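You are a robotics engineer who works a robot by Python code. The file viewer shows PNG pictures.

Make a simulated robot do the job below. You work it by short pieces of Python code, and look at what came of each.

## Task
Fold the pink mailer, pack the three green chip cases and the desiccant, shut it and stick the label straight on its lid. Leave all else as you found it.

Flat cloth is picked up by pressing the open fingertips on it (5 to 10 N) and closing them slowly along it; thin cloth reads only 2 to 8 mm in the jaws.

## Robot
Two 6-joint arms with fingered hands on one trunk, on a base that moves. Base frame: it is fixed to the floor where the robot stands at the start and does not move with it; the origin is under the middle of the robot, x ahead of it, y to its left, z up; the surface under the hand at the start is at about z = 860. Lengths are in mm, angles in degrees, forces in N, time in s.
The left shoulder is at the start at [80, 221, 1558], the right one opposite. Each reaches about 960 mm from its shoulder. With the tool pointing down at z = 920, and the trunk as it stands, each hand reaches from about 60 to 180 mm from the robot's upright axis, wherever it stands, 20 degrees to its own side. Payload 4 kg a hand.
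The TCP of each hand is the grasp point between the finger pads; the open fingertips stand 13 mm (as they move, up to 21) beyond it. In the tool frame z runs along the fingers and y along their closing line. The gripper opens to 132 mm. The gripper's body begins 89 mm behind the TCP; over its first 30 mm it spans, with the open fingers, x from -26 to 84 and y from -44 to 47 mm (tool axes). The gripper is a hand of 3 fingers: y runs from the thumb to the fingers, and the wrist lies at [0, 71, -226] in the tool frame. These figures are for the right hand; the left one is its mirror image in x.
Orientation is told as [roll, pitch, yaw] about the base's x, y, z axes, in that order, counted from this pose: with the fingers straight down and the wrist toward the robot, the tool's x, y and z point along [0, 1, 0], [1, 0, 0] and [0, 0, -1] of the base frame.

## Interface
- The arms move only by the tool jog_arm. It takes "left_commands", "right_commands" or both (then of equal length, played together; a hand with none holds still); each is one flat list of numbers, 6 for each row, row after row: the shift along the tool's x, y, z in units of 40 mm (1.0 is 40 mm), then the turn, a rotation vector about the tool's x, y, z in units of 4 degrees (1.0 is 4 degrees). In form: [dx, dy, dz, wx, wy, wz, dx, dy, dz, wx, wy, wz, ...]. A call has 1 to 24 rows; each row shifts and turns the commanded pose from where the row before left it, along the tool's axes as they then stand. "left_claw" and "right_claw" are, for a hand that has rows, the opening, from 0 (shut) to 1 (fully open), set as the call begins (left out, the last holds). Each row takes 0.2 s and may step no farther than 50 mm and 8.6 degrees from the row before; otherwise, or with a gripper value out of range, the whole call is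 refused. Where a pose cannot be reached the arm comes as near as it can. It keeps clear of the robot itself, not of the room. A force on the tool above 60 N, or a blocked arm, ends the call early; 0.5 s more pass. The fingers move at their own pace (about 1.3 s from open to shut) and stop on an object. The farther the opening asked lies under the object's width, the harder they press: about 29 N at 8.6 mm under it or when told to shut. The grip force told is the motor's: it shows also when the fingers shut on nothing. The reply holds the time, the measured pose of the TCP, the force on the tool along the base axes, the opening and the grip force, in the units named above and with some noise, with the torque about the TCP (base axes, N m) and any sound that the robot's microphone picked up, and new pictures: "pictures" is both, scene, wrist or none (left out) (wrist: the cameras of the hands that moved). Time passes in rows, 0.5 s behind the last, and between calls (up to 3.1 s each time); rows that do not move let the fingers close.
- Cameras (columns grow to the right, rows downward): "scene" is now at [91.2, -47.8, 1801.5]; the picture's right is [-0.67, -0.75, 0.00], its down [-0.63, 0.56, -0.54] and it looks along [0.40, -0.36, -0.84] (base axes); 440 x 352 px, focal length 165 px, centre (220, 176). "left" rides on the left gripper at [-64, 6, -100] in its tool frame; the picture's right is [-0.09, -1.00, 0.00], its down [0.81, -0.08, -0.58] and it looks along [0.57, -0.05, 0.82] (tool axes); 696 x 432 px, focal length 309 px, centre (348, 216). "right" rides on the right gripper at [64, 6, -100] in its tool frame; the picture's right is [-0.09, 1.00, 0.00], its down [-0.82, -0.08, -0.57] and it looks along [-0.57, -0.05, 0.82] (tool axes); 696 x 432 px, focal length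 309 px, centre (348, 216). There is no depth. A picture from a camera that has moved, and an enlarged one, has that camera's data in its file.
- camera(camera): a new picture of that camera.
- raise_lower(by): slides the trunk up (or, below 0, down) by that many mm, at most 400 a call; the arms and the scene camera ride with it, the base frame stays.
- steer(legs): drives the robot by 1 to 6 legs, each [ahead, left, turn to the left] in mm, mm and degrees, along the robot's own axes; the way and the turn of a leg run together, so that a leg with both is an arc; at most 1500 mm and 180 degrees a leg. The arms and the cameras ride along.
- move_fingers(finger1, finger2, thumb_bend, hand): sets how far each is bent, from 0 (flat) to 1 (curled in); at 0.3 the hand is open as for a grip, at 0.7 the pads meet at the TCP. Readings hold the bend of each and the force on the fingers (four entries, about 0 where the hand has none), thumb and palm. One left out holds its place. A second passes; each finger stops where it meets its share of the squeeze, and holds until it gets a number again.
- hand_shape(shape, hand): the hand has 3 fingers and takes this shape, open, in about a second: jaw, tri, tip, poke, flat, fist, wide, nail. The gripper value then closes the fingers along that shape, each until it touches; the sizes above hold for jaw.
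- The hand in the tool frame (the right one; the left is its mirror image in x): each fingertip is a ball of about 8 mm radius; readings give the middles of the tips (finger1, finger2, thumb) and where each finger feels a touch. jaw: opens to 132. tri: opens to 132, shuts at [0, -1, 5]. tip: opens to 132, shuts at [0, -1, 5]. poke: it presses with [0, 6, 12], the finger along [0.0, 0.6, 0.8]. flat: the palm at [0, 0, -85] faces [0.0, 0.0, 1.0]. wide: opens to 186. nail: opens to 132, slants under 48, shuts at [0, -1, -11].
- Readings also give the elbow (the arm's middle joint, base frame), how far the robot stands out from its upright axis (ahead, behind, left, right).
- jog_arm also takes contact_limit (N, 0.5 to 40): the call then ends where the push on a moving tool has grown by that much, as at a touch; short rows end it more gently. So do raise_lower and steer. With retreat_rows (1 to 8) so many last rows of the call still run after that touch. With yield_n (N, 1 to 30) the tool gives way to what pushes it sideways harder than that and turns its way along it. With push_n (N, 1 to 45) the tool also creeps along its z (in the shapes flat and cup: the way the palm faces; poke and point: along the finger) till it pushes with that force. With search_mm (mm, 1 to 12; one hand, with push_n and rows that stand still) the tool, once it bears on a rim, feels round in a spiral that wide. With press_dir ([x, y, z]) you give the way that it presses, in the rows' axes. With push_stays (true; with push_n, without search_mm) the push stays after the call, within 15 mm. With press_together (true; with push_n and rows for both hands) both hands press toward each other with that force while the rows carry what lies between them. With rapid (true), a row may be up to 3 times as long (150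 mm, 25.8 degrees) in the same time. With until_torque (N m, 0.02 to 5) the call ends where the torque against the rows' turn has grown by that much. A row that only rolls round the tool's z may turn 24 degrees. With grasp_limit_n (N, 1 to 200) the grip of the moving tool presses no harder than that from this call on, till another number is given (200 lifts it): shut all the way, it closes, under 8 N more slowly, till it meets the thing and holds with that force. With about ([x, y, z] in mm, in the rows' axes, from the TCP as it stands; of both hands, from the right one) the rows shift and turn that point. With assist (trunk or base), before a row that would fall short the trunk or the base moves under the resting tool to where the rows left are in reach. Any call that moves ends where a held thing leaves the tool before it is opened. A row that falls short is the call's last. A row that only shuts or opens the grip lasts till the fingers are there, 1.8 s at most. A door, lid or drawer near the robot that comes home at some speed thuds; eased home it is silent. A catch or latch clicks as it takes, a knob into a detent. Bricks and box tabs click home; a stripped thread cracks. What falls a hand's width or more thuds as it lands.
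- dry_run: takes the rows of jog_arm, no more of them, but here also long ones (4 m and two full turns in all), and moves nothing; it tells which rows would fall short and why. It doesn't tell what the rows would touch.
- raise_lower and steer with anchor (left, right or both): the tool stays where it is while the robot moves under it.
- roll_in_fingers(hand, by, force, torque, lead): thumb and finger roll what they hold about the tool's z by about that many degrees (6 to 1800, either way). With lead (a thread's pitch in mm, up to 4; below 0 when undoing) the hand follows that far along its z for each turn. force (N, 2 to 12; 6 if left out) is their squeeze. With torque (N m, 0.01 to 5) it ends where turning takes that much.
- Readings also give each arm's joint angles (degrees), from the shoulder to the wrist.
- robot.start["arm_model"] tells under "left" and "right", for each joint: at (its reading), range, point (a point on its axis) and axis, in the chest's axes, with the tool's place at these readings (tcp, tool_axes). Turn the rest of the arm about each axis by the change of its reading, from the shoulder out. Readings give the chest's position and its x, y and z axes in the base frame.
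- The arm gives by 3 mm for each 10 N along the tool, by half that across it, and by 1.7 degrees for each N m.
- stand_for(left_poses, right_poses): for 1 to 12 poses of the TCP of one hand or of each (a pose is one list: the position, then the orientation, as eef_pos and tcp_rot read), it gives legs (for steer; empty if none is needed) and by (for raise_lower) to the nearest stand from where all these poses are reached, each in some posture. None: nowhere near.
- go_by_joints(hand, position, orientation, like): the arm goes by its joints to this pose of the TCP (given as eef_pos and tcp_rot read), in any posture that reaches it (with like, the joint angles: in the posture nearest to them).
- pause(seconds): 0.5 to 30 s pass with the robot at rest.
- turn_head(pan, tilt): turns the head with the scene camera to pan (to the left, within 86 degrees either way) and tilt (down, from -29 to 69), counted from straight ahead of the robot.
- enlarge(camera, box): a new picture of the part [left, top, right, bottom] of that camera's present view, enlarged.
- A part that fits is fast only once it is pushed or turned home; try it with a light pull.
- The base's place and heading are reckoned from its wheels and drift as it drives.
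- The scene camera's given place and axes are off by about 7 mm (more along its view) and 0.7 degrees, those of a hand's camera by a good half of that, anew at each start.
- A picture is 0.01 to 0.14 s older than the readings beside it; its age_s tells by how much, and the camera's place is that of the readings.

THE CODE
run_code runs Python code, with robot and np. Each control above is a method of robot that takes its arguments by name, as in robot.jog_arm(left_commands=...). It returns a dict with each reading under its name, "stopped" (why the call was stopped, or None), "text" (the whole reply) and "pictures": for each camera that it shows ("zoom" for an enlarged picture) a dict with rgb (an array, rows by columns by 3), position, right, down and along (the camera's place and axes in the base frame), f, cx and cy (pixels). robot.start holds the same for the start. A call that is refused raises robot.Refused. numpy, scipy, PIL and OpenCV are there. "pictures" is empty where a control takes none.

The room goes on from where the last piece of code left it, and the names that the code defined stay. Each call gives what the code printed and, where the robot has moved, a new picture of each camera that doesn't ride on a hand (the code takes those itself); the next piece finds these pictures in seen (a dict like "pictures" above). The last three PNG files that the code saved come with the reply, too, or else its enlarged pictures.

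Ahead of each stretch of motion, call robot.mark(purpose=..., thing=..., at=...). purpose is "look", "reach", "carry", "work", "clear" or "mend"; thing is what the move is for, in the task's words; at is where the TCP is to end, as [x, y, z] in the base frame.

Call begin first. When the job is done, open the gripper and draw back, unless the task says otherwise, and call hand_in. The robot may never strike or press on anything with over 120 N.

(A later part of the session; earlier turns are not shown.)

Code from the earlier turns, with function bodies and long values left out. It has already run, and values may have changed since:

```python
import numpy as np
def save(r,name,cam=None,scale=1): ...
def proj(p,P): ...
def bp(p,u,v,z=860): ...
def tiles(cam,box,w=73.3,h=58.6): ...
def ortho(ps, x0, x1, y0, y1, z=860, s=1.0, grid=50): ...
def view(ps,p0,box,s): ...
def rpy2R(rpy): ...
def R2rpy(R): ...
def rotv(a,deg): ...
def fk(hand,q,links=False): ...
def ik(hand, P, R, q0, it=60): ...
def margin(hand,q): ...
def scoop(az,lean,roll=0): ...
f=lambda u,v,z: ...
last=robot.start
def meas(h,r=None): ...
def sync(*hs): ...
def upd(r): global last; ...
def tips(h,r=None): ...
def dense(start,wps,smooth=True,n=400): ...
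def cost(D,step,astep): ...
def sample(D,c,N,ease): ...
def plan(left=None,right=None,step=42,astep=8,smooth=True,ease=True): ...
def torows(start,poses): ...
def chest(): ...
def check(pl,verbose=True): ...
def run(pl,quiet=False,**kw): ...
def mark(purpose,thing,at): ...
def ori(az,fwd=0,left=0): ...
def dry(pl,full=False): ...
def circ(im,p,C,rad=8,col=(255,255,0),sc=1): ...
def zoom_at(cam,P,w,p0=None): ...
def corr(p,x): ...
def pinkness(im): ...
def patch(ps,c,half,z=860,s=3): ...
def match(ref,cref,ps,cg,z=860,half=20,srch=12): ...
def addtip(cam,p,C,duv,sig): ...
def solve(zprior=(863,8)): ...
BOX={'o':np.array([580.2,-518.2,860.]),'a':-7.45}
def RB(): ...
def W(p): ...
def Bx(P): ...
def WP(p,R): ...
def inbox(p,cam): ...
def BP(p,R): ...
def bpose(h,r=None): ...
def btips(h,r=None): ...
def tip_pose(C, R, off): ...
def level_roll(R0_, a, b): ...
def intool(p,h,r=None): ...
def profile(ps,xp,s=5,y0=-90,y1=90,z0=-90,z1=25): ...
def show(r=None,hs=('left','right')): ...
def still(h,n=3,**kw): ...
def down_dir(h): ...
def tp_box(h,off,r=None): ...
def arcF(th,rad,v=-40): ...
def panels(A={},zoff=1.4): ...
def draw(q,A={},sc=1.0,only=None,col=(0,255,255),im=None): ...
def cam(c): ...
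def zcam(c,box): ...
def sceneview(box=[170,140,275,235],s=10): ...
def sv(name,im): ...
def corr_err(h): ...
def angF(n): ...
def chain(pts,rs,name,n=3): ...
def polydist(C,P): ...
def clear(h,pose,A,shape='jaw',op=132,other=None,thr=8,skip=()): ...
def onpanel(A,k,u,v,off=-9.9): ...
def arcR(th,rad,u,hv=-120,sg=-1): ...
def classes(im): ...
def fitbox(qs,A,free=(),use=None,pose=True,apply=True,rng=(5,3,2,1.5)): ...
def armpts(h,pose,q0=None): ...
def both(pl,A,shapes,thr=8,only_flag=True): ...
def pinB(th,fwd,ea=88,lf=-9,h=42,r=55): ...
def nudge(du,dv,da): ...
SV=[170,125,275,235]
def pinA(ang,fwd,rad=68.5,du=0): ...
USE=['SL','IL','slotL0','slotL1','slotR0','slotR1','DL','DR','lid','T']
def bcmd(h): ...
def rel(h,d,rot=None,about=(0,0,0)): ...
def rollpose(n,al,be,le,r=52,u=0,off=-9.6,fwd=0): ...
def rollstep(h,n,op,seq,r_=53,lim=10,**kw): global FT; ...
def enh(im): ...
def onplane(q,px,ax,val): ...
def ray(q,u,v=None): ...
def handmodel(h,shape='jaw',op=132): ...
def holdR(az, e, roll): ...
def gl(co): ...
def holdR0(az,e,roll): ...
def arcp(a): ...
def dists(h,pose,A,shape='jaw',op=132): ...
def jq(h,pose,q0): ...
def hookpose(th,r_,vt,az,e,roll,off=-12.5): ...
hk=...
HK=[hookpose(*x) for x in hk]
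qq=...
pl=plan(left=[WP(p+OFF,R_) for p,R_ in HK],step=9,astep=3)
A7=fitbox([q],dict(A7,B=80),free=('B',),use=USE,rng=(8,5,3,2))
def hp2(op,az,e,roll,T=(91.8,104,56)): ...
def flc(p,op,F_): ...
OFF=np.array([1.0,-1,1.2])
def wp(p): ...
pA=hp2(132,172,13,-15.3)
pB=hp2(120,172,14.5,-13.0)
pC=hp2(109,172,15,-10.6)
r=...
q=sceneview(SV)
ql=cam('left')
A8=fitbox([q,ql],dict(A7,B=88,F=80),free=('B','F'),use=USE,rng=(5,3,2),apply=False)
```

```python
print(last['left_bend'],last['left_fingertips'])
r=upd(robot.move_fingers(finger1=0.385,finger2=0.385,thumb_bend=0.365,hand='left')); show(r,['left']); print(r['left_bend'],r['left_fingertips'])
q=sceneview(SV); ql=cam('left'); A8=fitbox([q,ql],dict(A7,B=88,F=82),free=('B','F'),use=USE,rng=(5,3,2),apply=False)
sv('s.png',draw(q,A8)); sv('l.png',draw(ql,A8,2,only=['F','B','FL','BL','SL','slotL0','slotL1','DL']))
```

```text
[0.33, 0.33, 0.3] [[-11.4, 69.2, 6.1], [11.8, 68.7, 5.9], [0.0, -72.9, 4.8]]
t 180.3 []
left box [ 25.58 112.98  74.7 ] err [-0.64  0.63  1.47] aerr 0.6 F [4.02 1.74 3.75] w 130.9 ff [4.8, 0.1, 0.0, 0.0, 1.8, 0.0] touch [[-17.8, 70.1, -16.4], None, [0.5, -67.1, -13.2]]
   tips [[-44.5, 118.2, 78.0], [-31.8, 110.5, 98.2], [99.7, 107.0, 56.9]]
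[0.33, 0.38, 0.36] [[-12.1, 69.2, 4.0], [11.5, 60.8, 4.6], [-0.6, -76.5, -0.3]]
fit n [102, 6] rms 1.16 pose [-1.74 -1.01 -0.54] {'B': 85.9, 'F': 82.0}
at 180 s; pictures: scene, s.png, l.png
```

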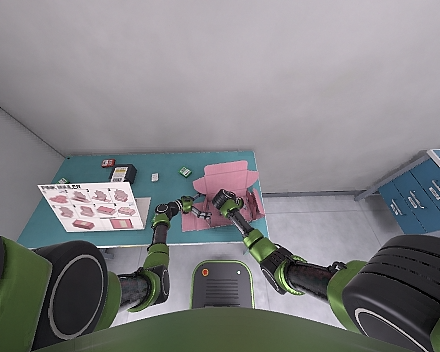

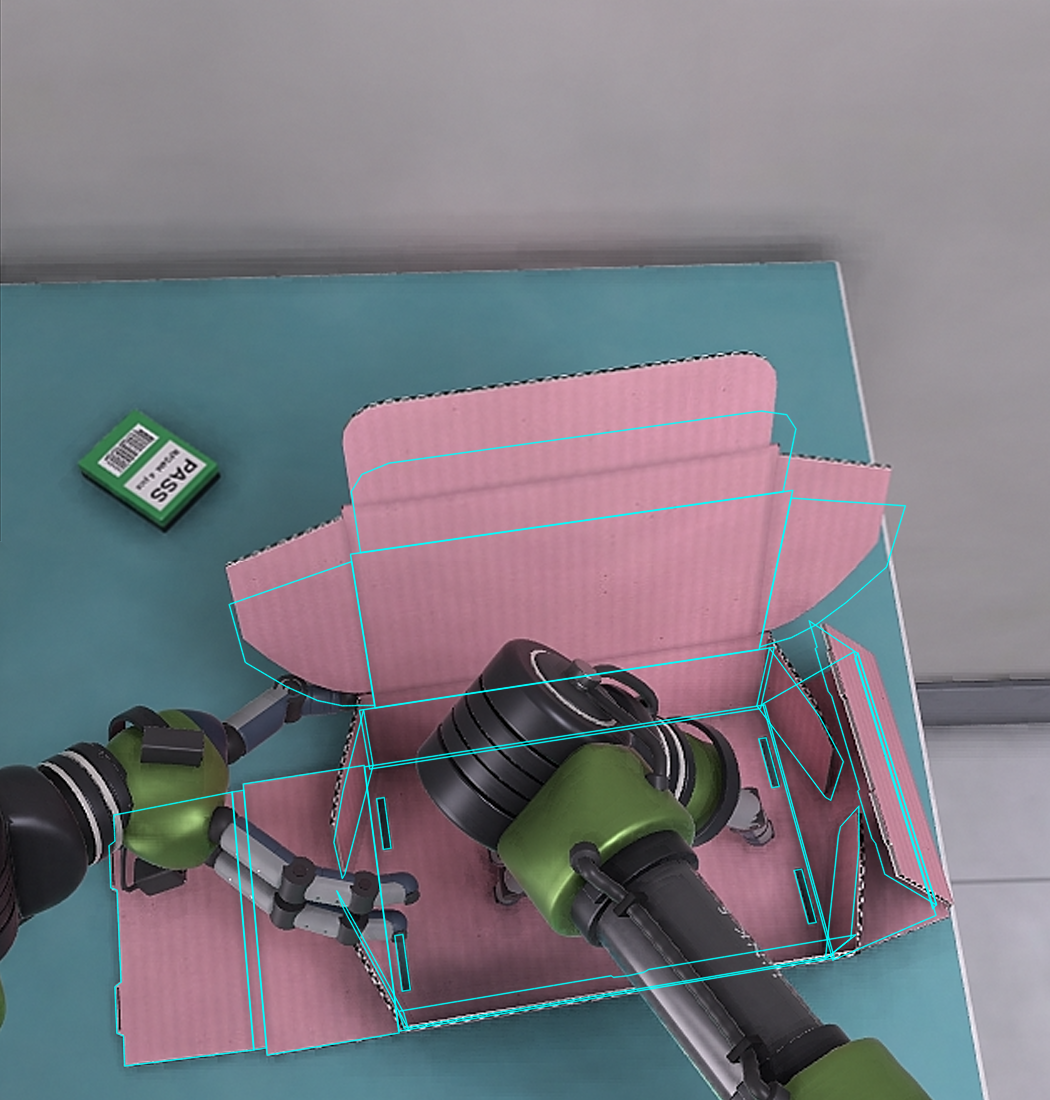

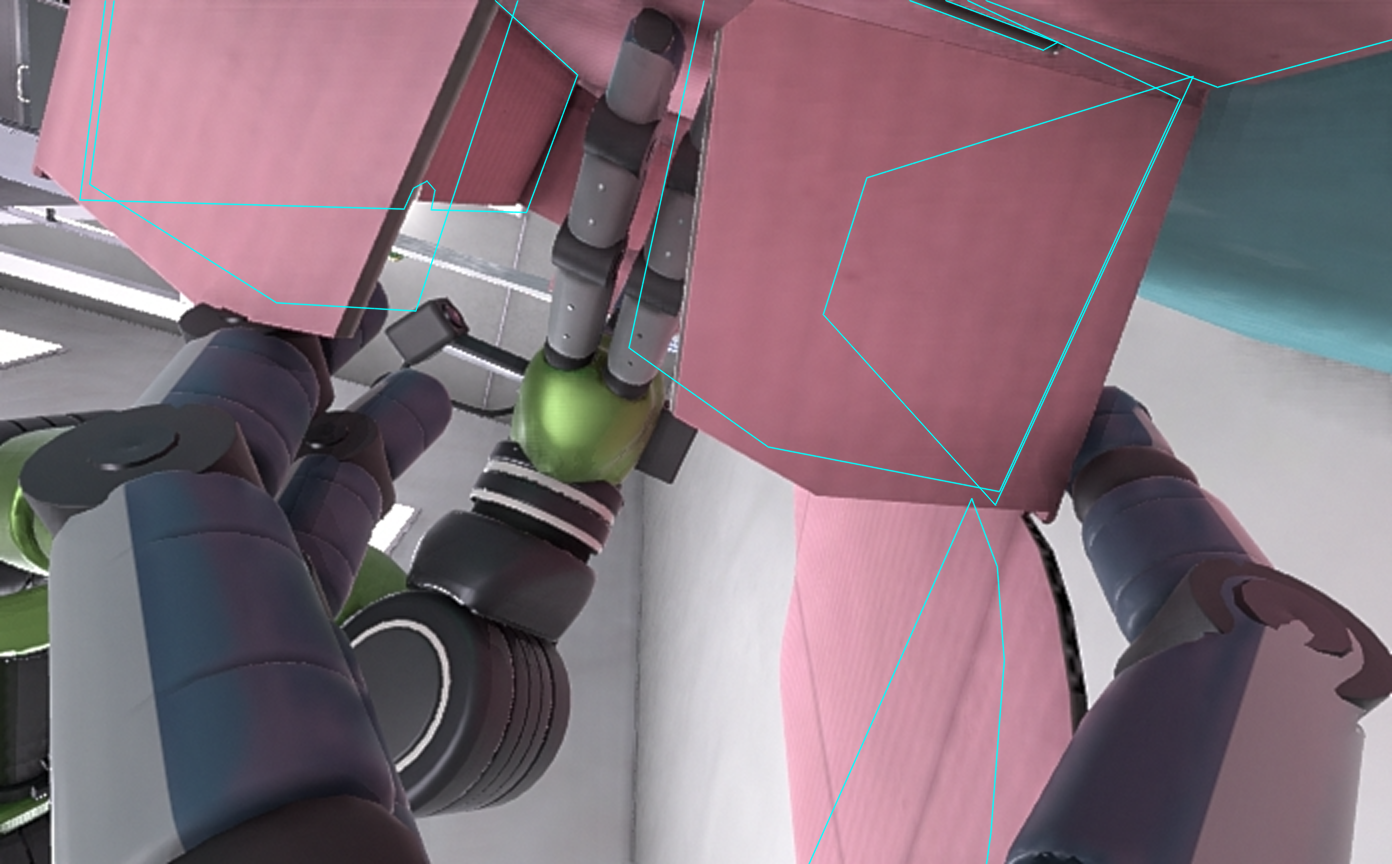

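```python
def shiftL(du,dw,dv=0):
    # finger contact moves by (du,dv,dw); the thumb keeps its height
    P,R=bcmd('left'); ang=np.degrees(-dw/143); ax=np.cross(R[:,1]*[1,1,0],[0,0,-1.]); ax/=np.linalg.norm(ax)
    return rel('left',[du,dv,0],rotv(ax,ang),(0,-75,0))
p=shiftL(7,-5); print((p[0]+p[1]@[-18,70,-16])-(bcmd('left')[0]+bcmd('left')[1]@[-18,70,-16]))
r=run(plan(left=[WP(*p)],step=4,ease=False),grasp_limit_n=20)
r=upd(robot.move_fingers(thumb_bend=0.46,hand='left')); show(r,['left']); print(r['left_bend'],r['left_fingertips'])
q=sceneview(SV); ql=cam('left'); A8=fitbox([q,ql],dict(A7,B=86,F=83),free=('B',),use=USE,rng=(12,8,5,3,2),apply=False)
sv('s.png',draw(q,A8)); sv('l.png',draw(ql,A8,2,only=['F','B','FL','BL','SL','slotL0','slotL1','DL']))
```

```text
[ 6.44  0.05 -5.06]
t 181.4 ["left joints allow a turn about the tool's z of: [70.0, 0.0]"]
left box [ 32.68 112.84  71.3 ] err [-0.02  0.45  0.64] aerr 0.6 F [4.73 0.58 6.  ] w 128.1 ff [6.5, 0.0, 0.0, 0.0, 1.9, 0.0] touch [[-17.8, 71.7, -17.6], None, [0.9, -65.6, -10.4]]
   tips [[-35.4, 118.0, 72.0], [-25.4, 110.3, 92.9], [105.3, 109.2, 57.3]]
t 182.4 []
left box [ 33.94 114.18  72.4 ] err [1.25 1.79 1.74] aerr 0.6 F [4.54 1.04 5.32] w 116.1 ff [5.2, 0.0, 0.0, 0.0, 2.4, 0.0] touch [[-17.7, 73.4, -17.8], None, [-0.9, -52.4, 2.1]]
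   tips [[-37.7, 119.5, 74.1], [-24.2, 111.4, 93.9], [93.3, 107.9, 60.1]]
[0.32, 0.38, 0.47] [[-11.7, 70.8, 3.5], [11.5, 60.8, 4.6], [-0.2, -60.9, 1.7]]
fit n [202, 4] rms 0.65 pose [-0.29 -0.19  0.02] {'B': 85.8}
at 182 s; pictures: scene, s.png, l.png
```

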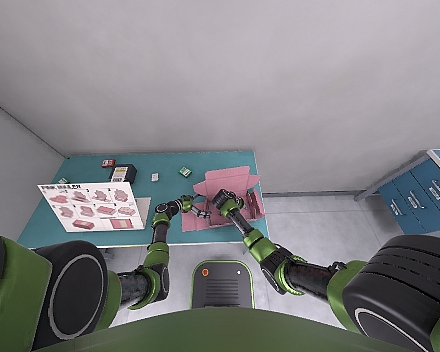

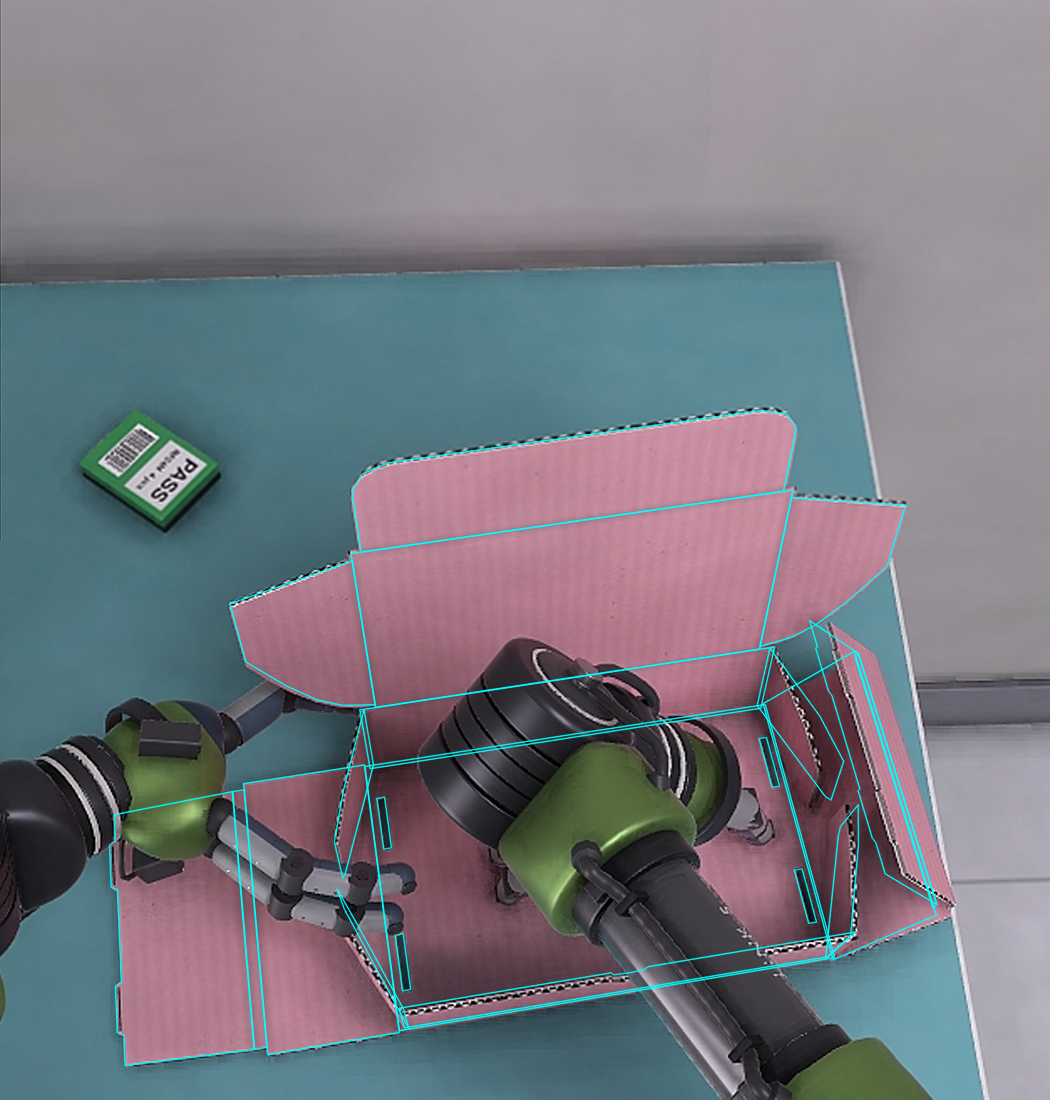

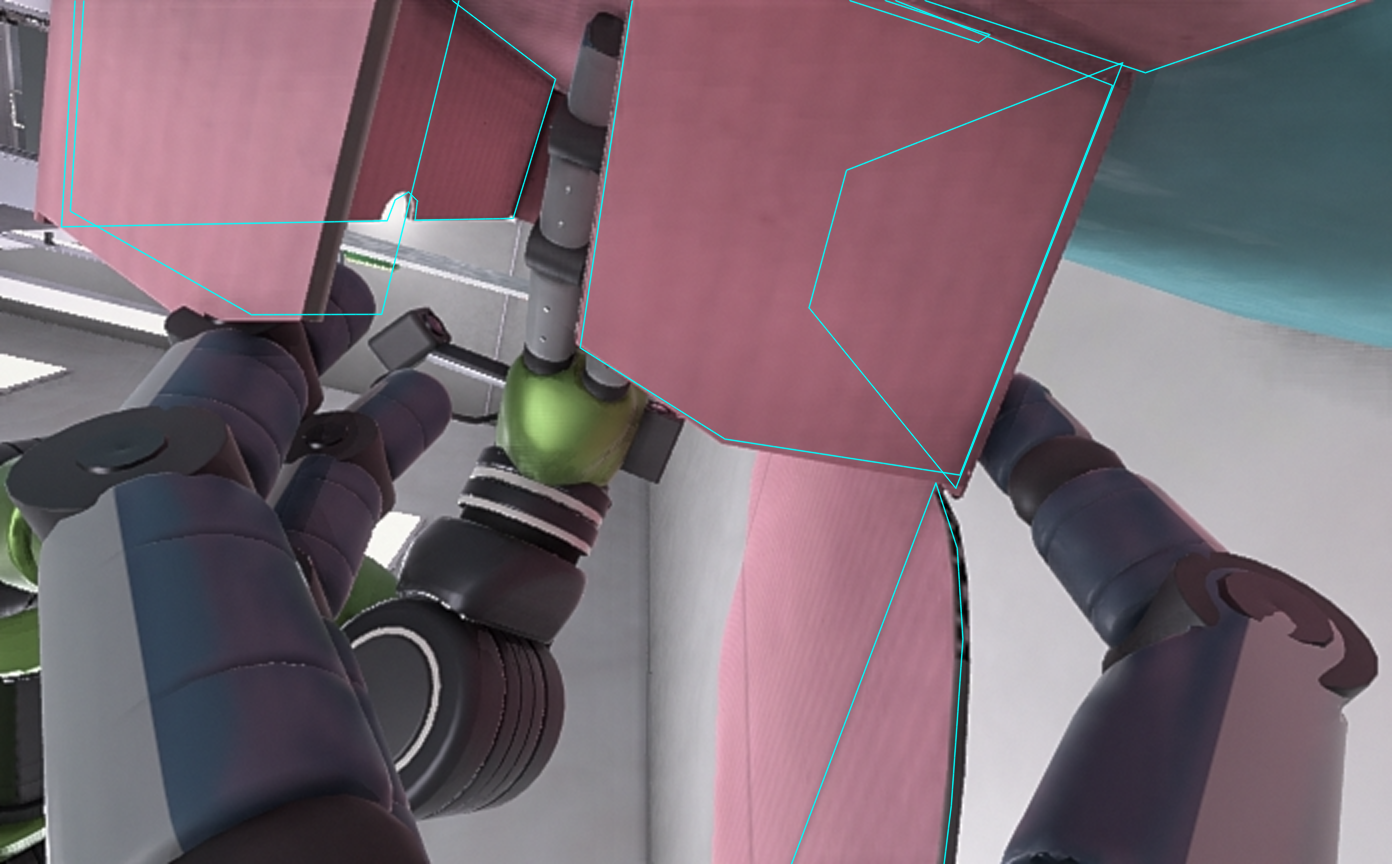

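```python
p=shiftL(9.5,-6.5,-1.5)
r=run(plan(left=[WP(*p)],step=4,ease=False))
r=upd(robot.move_fingers(thumb_bend=0.54,hand='left')); show(r); print(r['left_bend'],r['left_fingertips'])
q=sceneview(SV); ql=cam('left'); A8=fitbox([q,ql],dict(A7,B=89,F=89,FL=62),free=('B',),use=USE,rng=(12,8,5,3,2),apply=False)
sv('s.png',draw(q,A8)); sv('l.png',draw(ql,A8,2,only=['F','B','FL','BL','SL','slotL0','slotL1','DL']))
```

```text
STOP stopped in row 3 (left hand): the held thing left the tool; the commanded pose is now the measured one
t 183.6 ["left joints allow a turn about the tool's z of: [60.0, -10.0]", 'stopped in row 3 (left hand): the held thing left the tool; the commanded pose is now the measured one']
left box [ 40.26 112.28  67.3 ] err [0. 0. 0.] aerr 0.0 F [ 2.76  1.17 -0.3 ] w 117.4 ff [0.0, 0.1, 0.0, 0.0, 3.0, 0.0] touch [None, None, [0.3, -52.9, 1.4]]
   tips [[-31.4, 117.3, 66.4], [-18.6, 109.3, 86.7], [100.0, 106.2, 57.0]]
t 184.5 []
left box [ 40.37 112.47  67.2 ] err [ 0.11  0.2  -0.1 ] aerr 0.1 F [ 3.85  0.15 -1.22] w 104.4 ff [0.0, 0.1, 0.0, 0.0, 4.2, 0.0] touch [None, None, [-1.2, -39.4, 4.3]]
   tips [[-31.3, 117.6, 66.3], [-18.5, 109.6, 86.6], [86.6, 106.1, 59.5]]
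right box [ -0.81 -22.72  14.7 ] err [ 1.63 -0.67 -2.8 ] aerr 0.3 F [-1.91  1.08 12.22] w 130.9 ff [7.1, 0.0, 0.0, 0.1, 5.4, 0.1] touch [[15.1, 78.1, 10.9], None, [1.1, -74.5, 10.4]]
   tips [[-13.9, 50.9, 9.5], [11.1, 51.0, 12.4], [0.5, -97.8, 9.8]]
[0.32, 0.38, 0.48] [[-11.7, 70.8, 3.5], [11.5, 60.8, 4.6], [0.5, -47.2, 2.7]]
fit n [207, 5] rms 0.65 pose [-0.26 -0.28  0.07] {'B': 91.0}
at 185 s; pictures: scene, s.png, l.png
```

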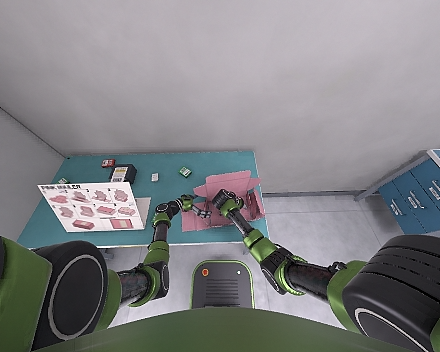

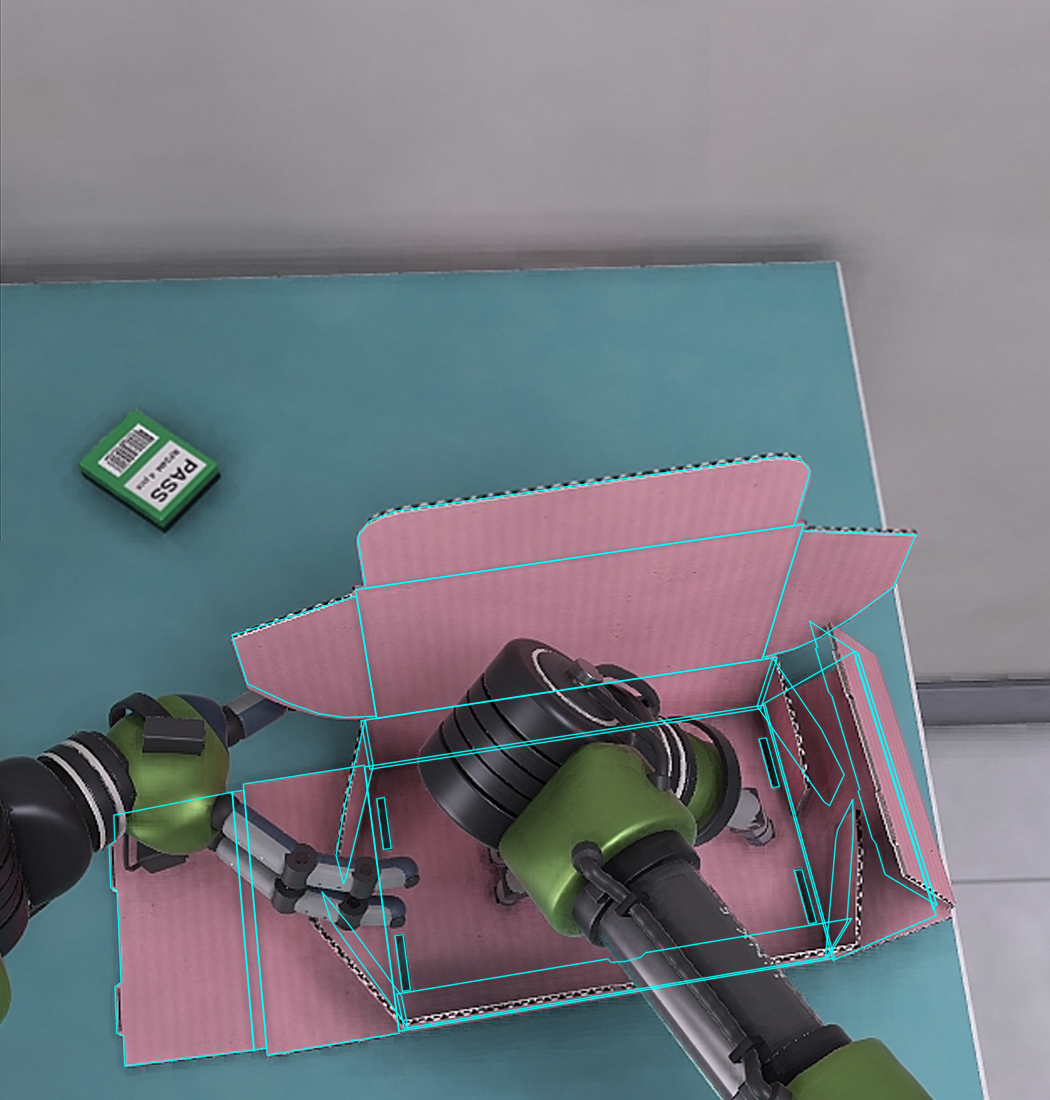

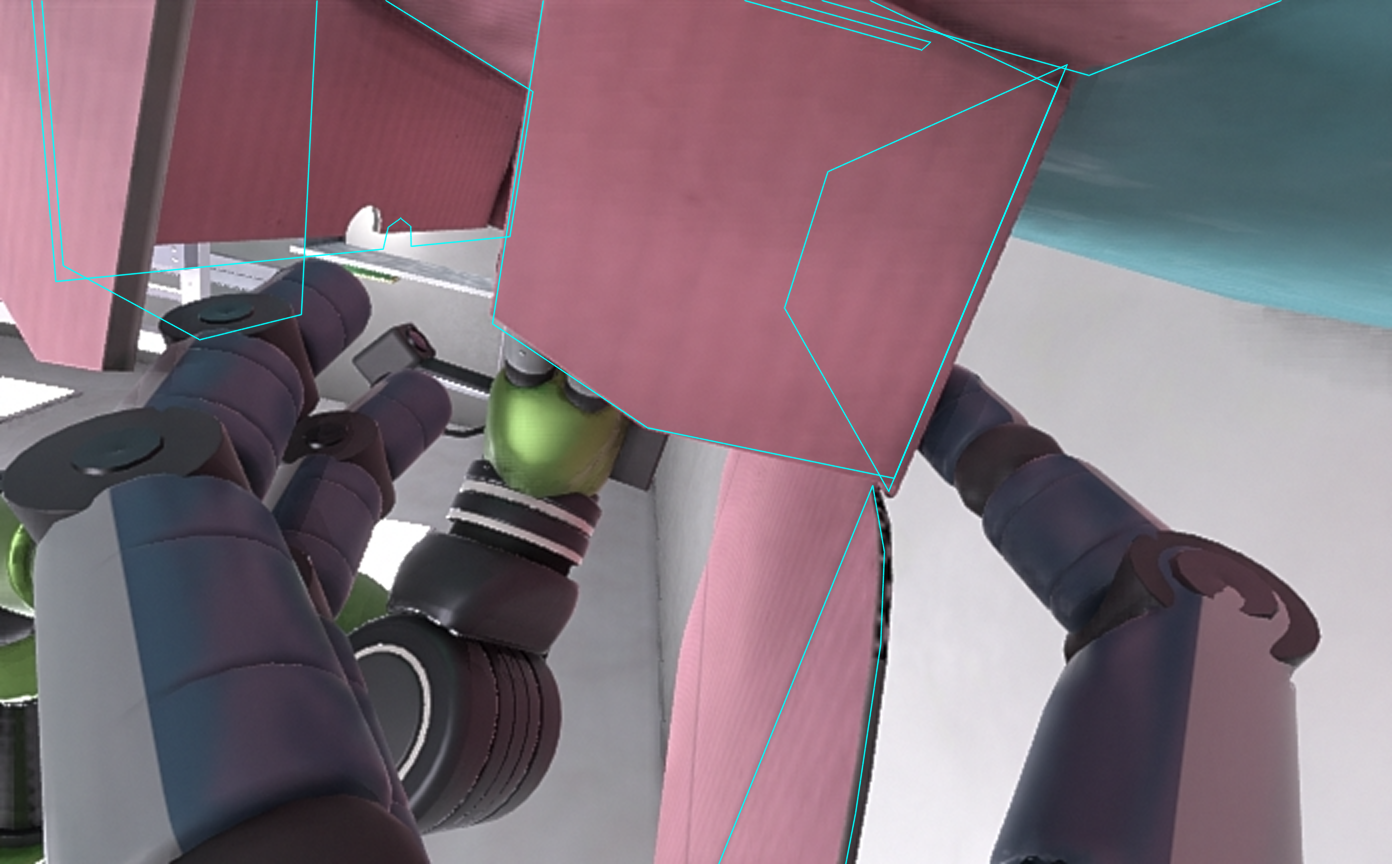

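```python
A7.update(F=79,B=90,FL=50,BR=88,FR=74,SR=44)
P,R=bcmd('left')
p1=tip_pose(P+R@[0,-47,3]+[-6,0,0],holdR(172,13,-20),[0,-47,3]); p2=hp2(132,172,13,-18.5,(94,106,56))
print(flc(p1,132,79),flc(p2,132,79),jq('left',p1,qq)[0].round(),jq('left',p2,qq)[0].round())
```

```text
(np.float64(23.0), [-19.0, 155.0, 94.0], np.float64(20.2)) (np.float64(17.6), [-37.0, 149.0, 95.0], np.float64(24.1)) [ 12.  -3.   0.  69.  78. -55. 173.] [ 13.  -5.   0.  72.  79. -56. 172.]
at 185 s; pictures: none, as the robot has not moved
```

```python
p1=tip_pose(P+R@[0,-47,3]+[-10,0,0],holdR(172,14,-15),[0,-47,3]); p2=hp2(132,173,15,-16,(90,108,55))
print(flc(p1,132,79),flc(p2,132,79),jq('left',p2,qq)[0].round())
mark('mend','pink mailer',W(p2[0]))
r=run(plan(left=[WP(*p1),WP(*p2)],step=14,astep=5,ease=False),left_claw=1.0)
r=upd(robot.move_fingers(finger1=0.02,finger2=0.09,thumb_bend=0.2,hand='left')); show(r); print(r['left_bend'],r['left_fingertips'])
q=sceneview(SV); ql=cam('left'); A8=fitbox([q,ql],dict(A7,B=68),free=('B',),use=USE,rng=(25,14,8,5,3,2),apply=False)
sv('s.png',draw(q,A8)); sv('l.png',draw(ql,A8,2,only=['F','B','FL','BL','SL','slotL0','slotL1','DL']))
```

```text
(np.float64(12.9), [-25.0, 157.0, 85.0], np.float64(16.2)) (np.float64(9.7), [-43.0, 149.0, 89.0], np.float64(23.0)) [ 13.  -7.   0.  73.  79. -54. 169.]
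t 185.7 ["left joints allow a turn about the tool's z of: [90.0, 0.0]"]
left box [ 17.29 115.57  75.3 ] err [-0.97  0.26 -0.7 ] aerr 0.4 F [ 3.86  1.12 -1.8 ] w 132.2 ff [0.0, 0.0, 0.0, 0.0, 4.0, 0.0] touch [None, None, [-0.3, -68.3, -7.1]]
   tips [[-56.8, 117.1, 81.1], [-51.9, 111.2, 104.4], [95.0, 109.9, 54.3]]
t 187.1 []
left box [ 18.21 118.03  77.2 ] err [-0.05  2.72  1.2 ] aerr 0.6 F [ 2.2   1.6  -0.07] w 175.8 ff [0.1, 0.0, 0.0, 0.1, 4.3, 0.0] touch [None, None, [1.1, -79.2, -4.8]]
   tips [[-81.3, 137.7, 96.0], [-69.5, 123.8, 114.2], [104.8, 115.8, 55.0]]
right box [ -0.7  -22.53  14.7 ] err [ 1.74 -0.48 -2.8 ] aerr 0.2 F [-1.81  0.59 12.76] w 130.6 ff [8.1, 0.0, 0.0, 0.0, 5.0, 0.0] touch [[15.5, 79.2, 11.2], None, [1.1, -74.8, 10.9]]
   tips [[-12.3, 51.6, 9.9], [11.5, 51.2, 12.3], [0.4, -97.6, 10.0]]
[0.02, 0.09, 0.08] [[-11.7, 101.7, -12.9], [11.9, 94.4, -5.6], [0.6, -89.4, -1.5]]
fit n [211, 5] rms 0.68 pose [-0.03 -0.29  0.1 ] {'B': 75.7}
at 187 s; pictures: scene, s.png, l.png
```

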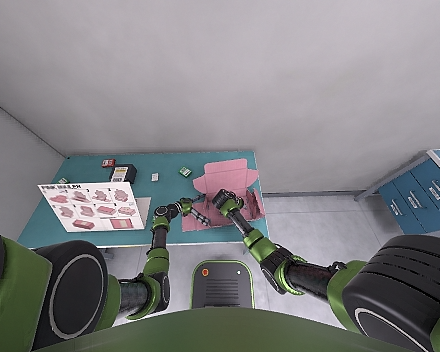

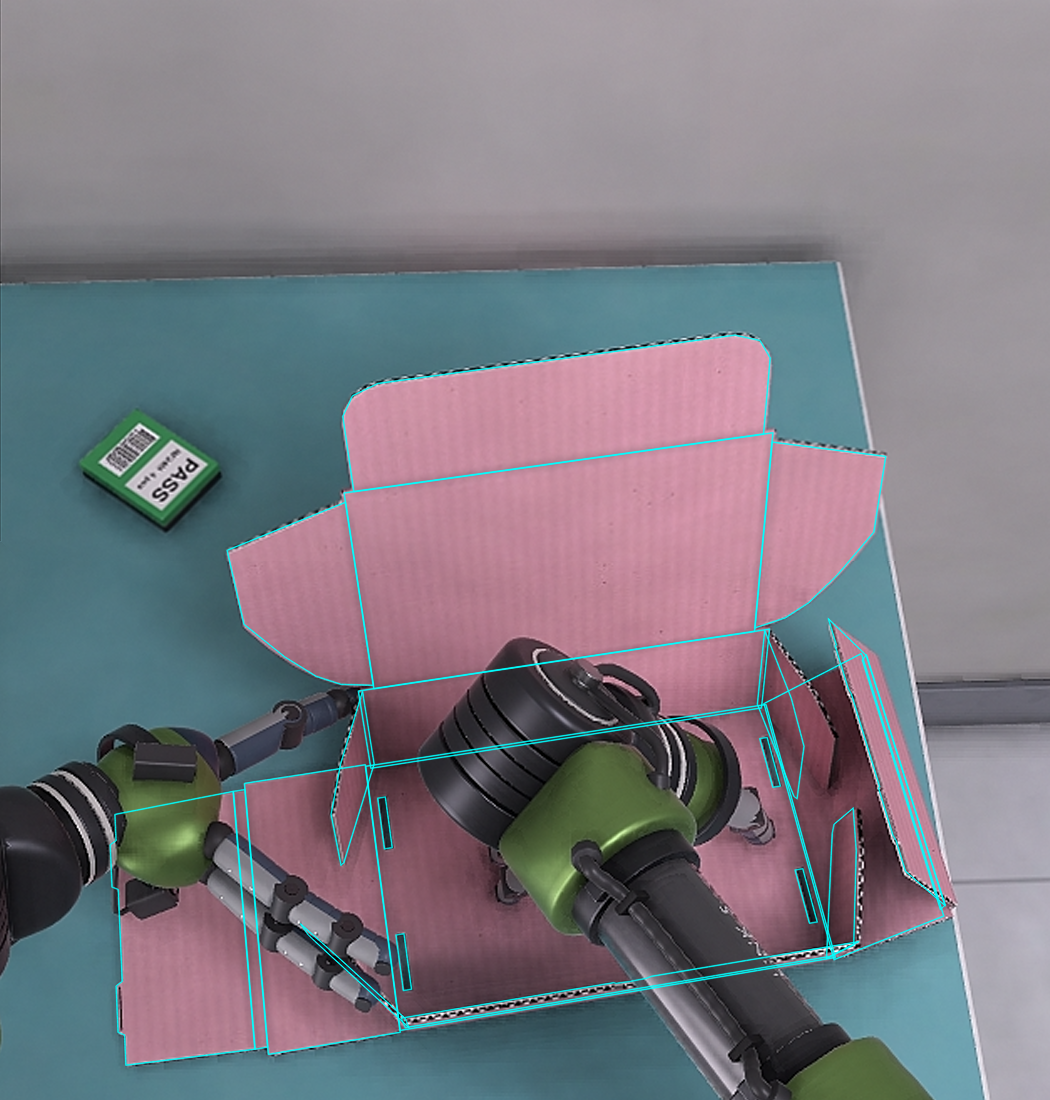

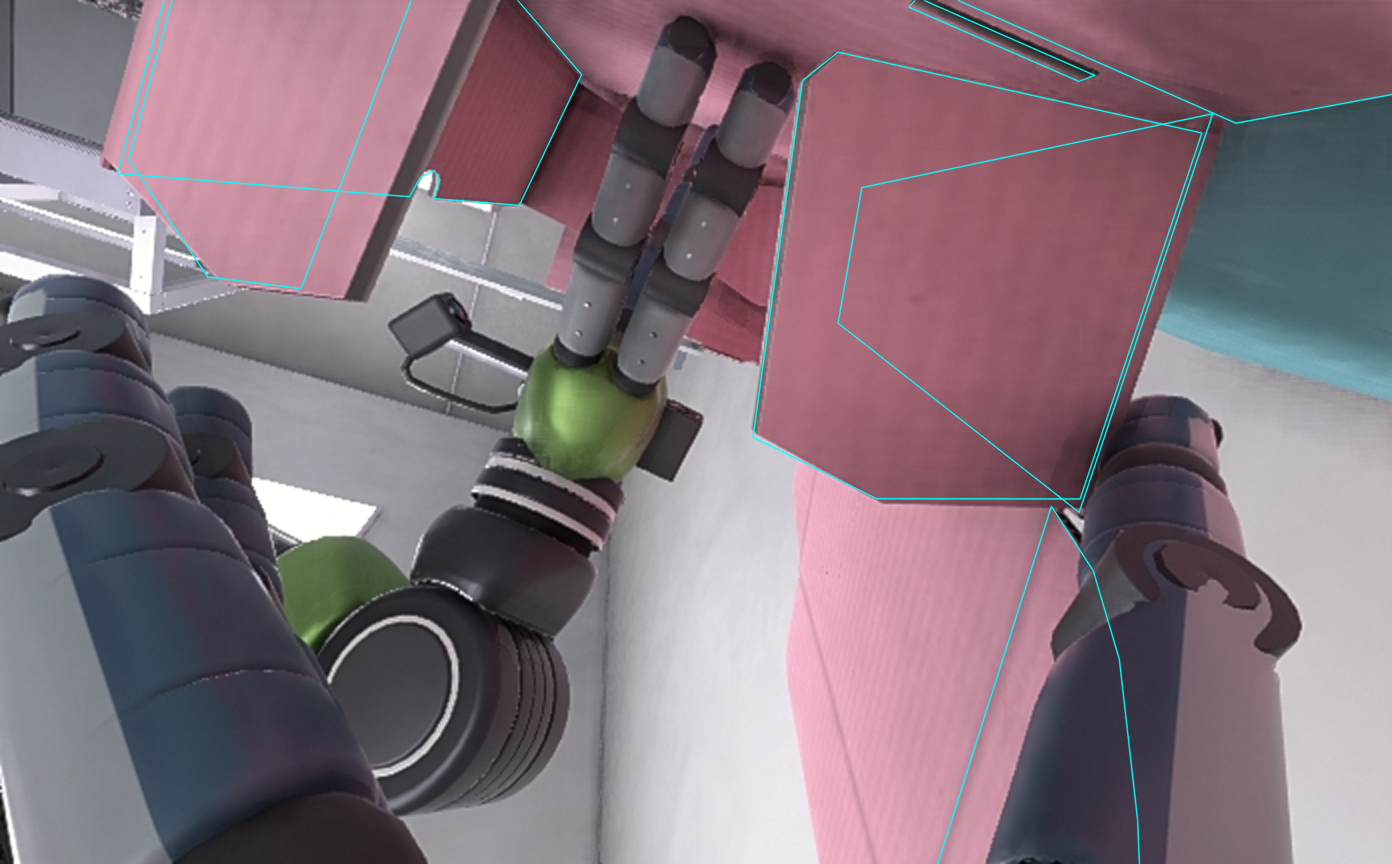

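```python
r=upd(robot.move_fingers(finger2=0.01,finger1=0.0,hand='left'))
T=np.array(r['left_fingertips']); F2=T[1]; print(T)
def span(f2,az,e,roll): return tip_pose(f2,holdR(az,e,roll),F2)
ws=[span([-99,133,104],175,17,-11.5),span([-102,130,78],177,20,-3.5),span([-102,124,56],179.5,22,2.5),span([-100,118.5,52],180.5,22,3.5),span([-89,118,53],180.5,22,3.5)]
for w_ in ws: print((w_[0]+T@w_[1].T).round().tolist(),clear('left',w_,dict(A7,B=86,F=79,FL=54),'wide',186,thr=4),jq('left',w_,qq)[0][6].round())
```

```text
[[-12.  104.  -13.5]
 [ 12.1 102.4 -11.7]
 [ -0.1 -88.5  -2.5]]
[[-105.0, 142.0, 82.0], [-99.0, 133.0, 104.0], [85.0, 123.0, 53.0]] [] 162.0
[[-105.0, 140.0, 56.0], [-102.0, 130.0, 78.0], [88.0, 120.0, 52.0]] [] 149.0
[[-102.0, 135.0, 34.0], [-102.0, 124.0, 56.0], [89.0, 115.0, 49.0]] ['F-f2 2', 'FL-f2 3', 'IL-cam -1', 'table-cam 2'] 139.0
[[-100.0, 129.0, 30.0], [-100.0, 118.0, 52.0], [91.0, 112.0, 48.0]] ['F-f2 -3', 'FL-f2 -2', 'IL-cam -3', 'table-cam -1'] 136.0
[[-89.0, 129.0, 31.0], [-89.0, 118.0, 53.0], [102.0, 111.0, 49.0]] ['F-f2tip -8', 'FL-f2 -9', 'IL-cam -2', 'table-cam 0'] 137.0
at 188 s; pictures: scene
```

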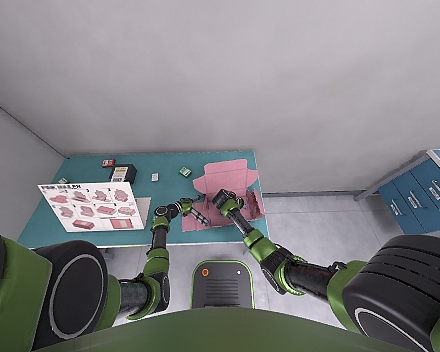

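```python
ws=[span([-90,132,106],175,19,-12),span([-96,135,82],177,24,-4),span([-98.5,129,63],179.5,28,2),span([-98.5,120,58],182,28,3.2),span([-88.5,118.5,59],182,28,3.2)]
for w_ in ws: print((w_[0]+T@w_[1].T).round().tolist(),clear('left',w_,dict(A7,B=86,F=79,FL=54),'wide',186,thr=8),jq('left',w_,qq)[0][6].round())
mark('work','pink mailer',W(ws[-1][0]))
OFF=np.array([0.5,-1.5,0.])
pl=plan(left=[wp(w_) for w_ in ws],step=10,astep=4)
r=run(pl)
if not r['stopped']:
    r=upd(robot.move_fingers(thumb_bend=0.36,hand='left')); show(r); print(r['left_bend'],r['left_fingertips'])
q=sceneview(SV); ql=cam('left'); A8=fitbox([q,ql],dict(A7,B=88,F=89),free=('B',),use=USE,rng=(14,8,5,3,2),apply=False)
sv('s.png',draw(q,A8)); sv('l.png',draw(ql,A8,2,only=['F','B','FL','BL','SL','slotL0','slotL1','DL']))
```

```text
[[-96.0, 142.0, 85.0], [-90.0, 132.0, 106.0], [94.0, 124.0, 54.0]] [] 165.0
[[-99.0, 147.0, 61.0], [-96.0, 135.0, 82.0], [93.0, 127.0, 55.0]] [] 154.0
[[-99.0, 142.0, 43.0], [-98.0, 129.0, 63.0], [93.0, 122.0, 54.0]] ['F-f2tip 2', 'FL-f2tip 3'] 146.0
[[-99.0, 133.0, 38.0], [-98.0, 120.0, 58.0], [93.0, 119.0, 52.0]] ['F-f2 -3', 'FL-f2 -3'] 144.0
[[-89.0, 131.0, 39.0], [-88.0, 118.0, 59.0], [103.0, 118.0, 53.0]] ['F-f2tip -6', 'FL-f2 -9'] 144.0
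t 190.4 ["left joints allow a turn about the tool's z of: [330.0, -10.0]"]
left box [ 14.13 116.42  48.5 ] err [-0.98  3.17  0.61] aerr 0.2 F [ 0.42  6.69 -0.1 ] w 177.3 ff [0.0, 1.6, 0.0, 0.1, 4.6, 0.1] touch [None, [13.5, 100.1, -14.3], [2.3, -79.6, -4.3]]
   tips [[-89.7, 132.8, 39.2], [-93.6, 124.8, 62.1], [102.4, 119.7, 53.9]]
t 191.8 []
left box [ 14.03 116.43  48.7 ] err [-1.08  3.17  0.81] aerr 0.5 F [ 0.84  5.86 -0.3 ] w 177.6 ff [0.0, 3.8, 0.0, 0.0, 4.0, 0.0] touch [None, [12.8, 92.6, -12.0], [3.0, -80.1, -5.0]]
   tips [[-89.7, 133.7, 39.9], [-87.9, 120.5, 59.7], [101.5, 119.3, 53.6]]
right box [ -0.7  -22.53  15.2 ] err [ 1.74 -0.48 -2.3 ] aerr 0.3 F [-1.17 -0.73 12.74] w 131.7 ff [7.6, 0.1, 0.0, 0.0, 5.4, 0.1] touch [[15.5, 78.0, 11.4], None, [0.9, -74.9, 10.3]]
   tips [[-12.7, 50.6, 9.1], [11.5, 51.2, 12.6], [-0.8, -97.4, 8.8]]
[0.0, 0.03, 0.15] [[-12.0, 104.0, -13.5], [11.6, 101.3, -11.1], [-0.3, -87.6, -2.8]]
fit n [83, 17] rms 1.18 pose [ 0.31 -0.8   0.12] {'B': 78.6}
at 192 s; pictures: scene, s.png, l.png
```

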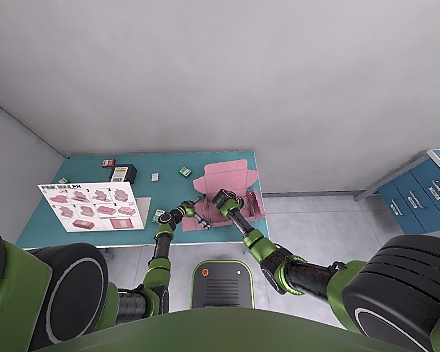

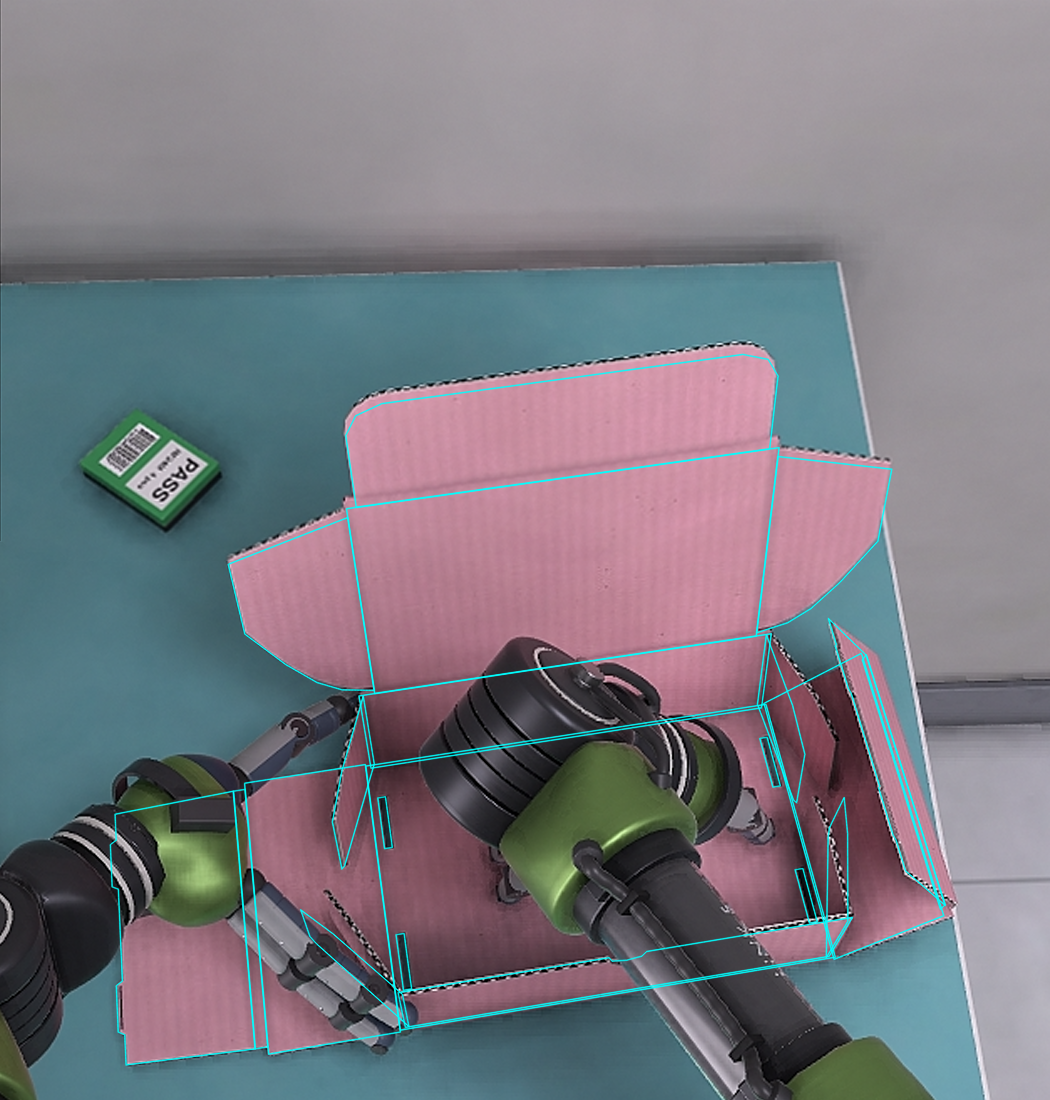

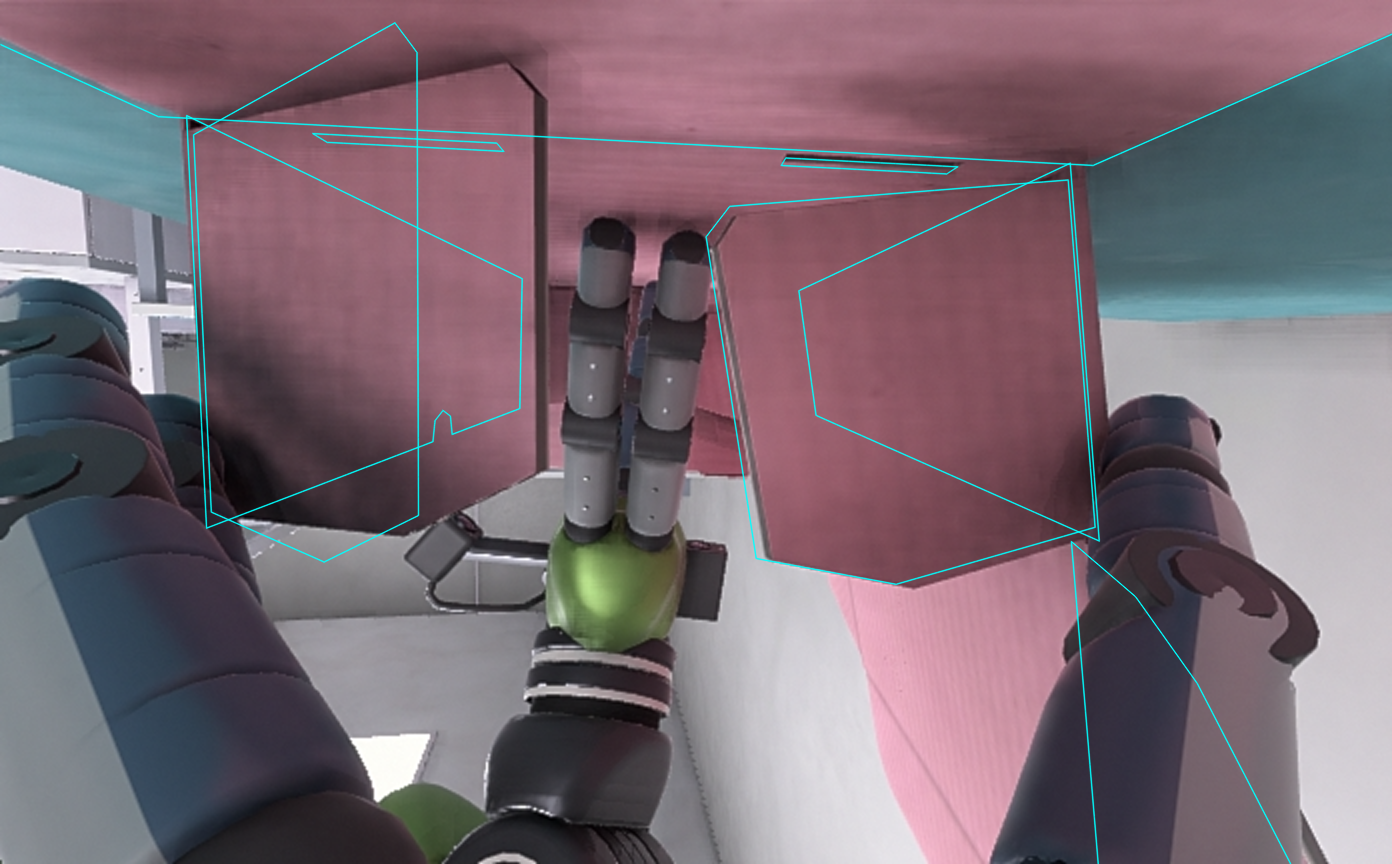

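```python
r=run(plan(left=[WP(*rel('left',[0,2,0]))],ease=False),grasp_limit_n=44)
r=upd(robot.move_fingers(thumb_bend=0.36,hand='left')); show(r); print(r['left_bend'],r['left_fingertips'])
q=sceneview(SV); ql=cam('left'); A8=fitbox([q,ql],dict(A7,B=86,F=89,FL=60,FR=88),free=('B',),use=USE,rng=(24,14,8,5,3,2),apply=False)
sv('s.png',draw(q,A8)); sv('l.png',draw(ql,A8,2,only=['F','B','FL','BL','SL','slotL0','slotL1','DL']))
```

```text
STOP stopped in row 1 (left hand): the held thing left the tool; the commanded pose is now the measured one
t 193.1 ["left joints allow a turn about the tool's z of: [140.0, -10.0]", 'stopped in row 1 (left hand): the held thing left the tool; the commanded pose is now the measured one']
left box [ 13.73 116.44  49.  ] err [0. 0. 0.] aerr 0.0 F [0.71 4.37 0.4 ] w 176.5 ff [0.0, 3.9, 0.0, 0.1, 2.5, 0.0] touch [None, [13.9, 97.8, -14.0], [3.0, -79.5, -4.9]]
   tips [[-90.1, 133.3, 40.2], [-90.7, 122.3, 61.3], [100.1, 119.4, 54.3]]
t 194.6 []
left box [ 14.86 119.09  48.  ] err [ 1.13  2.65 -1.  ] aerr 0.6 F [1.83 4.72 1.71] w 166.4 ff [0.1, 2.8, 0.1, 0.0, 4.8, 0.0] touch [None, [13.0, 92.9, -11.2], [2.2, -69.0, -2.0]]
   tips [[-89.0, 135.2, 38.4], [-87.1, 121.8, 58.1], [92.0, 118.3, 51.3]]
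right box [ -1.66 -21.78  15.3 ] err [ 0.78  0.27 -2.2 ] aerr 0.6 F [-1.61 -0.73 13.76] w 131.3 ff [7.6, 0.0, 0.1, 0.0, 4.0, 0.0] touch [[14.8, 78.6, 11.7], None, [1.1, -75.4, 10.8]]
   tips [[-13.3, 51.9, 10.3], [10.1, 52.0, 12.6], [-0.7, -96.6, 10.8]]
[0.0, 0.03, 0.32] [[-12.0, 104.0, -13.5], [11.6, 101.3, -10.7], [0.3, -77.2, 1.9]]
fit n [189, 15] rms 0.66 pose [-0.08 -0.34  0.09] {'B': 86.6}
at 195 s; pictures: scene, s.png, l.png
```

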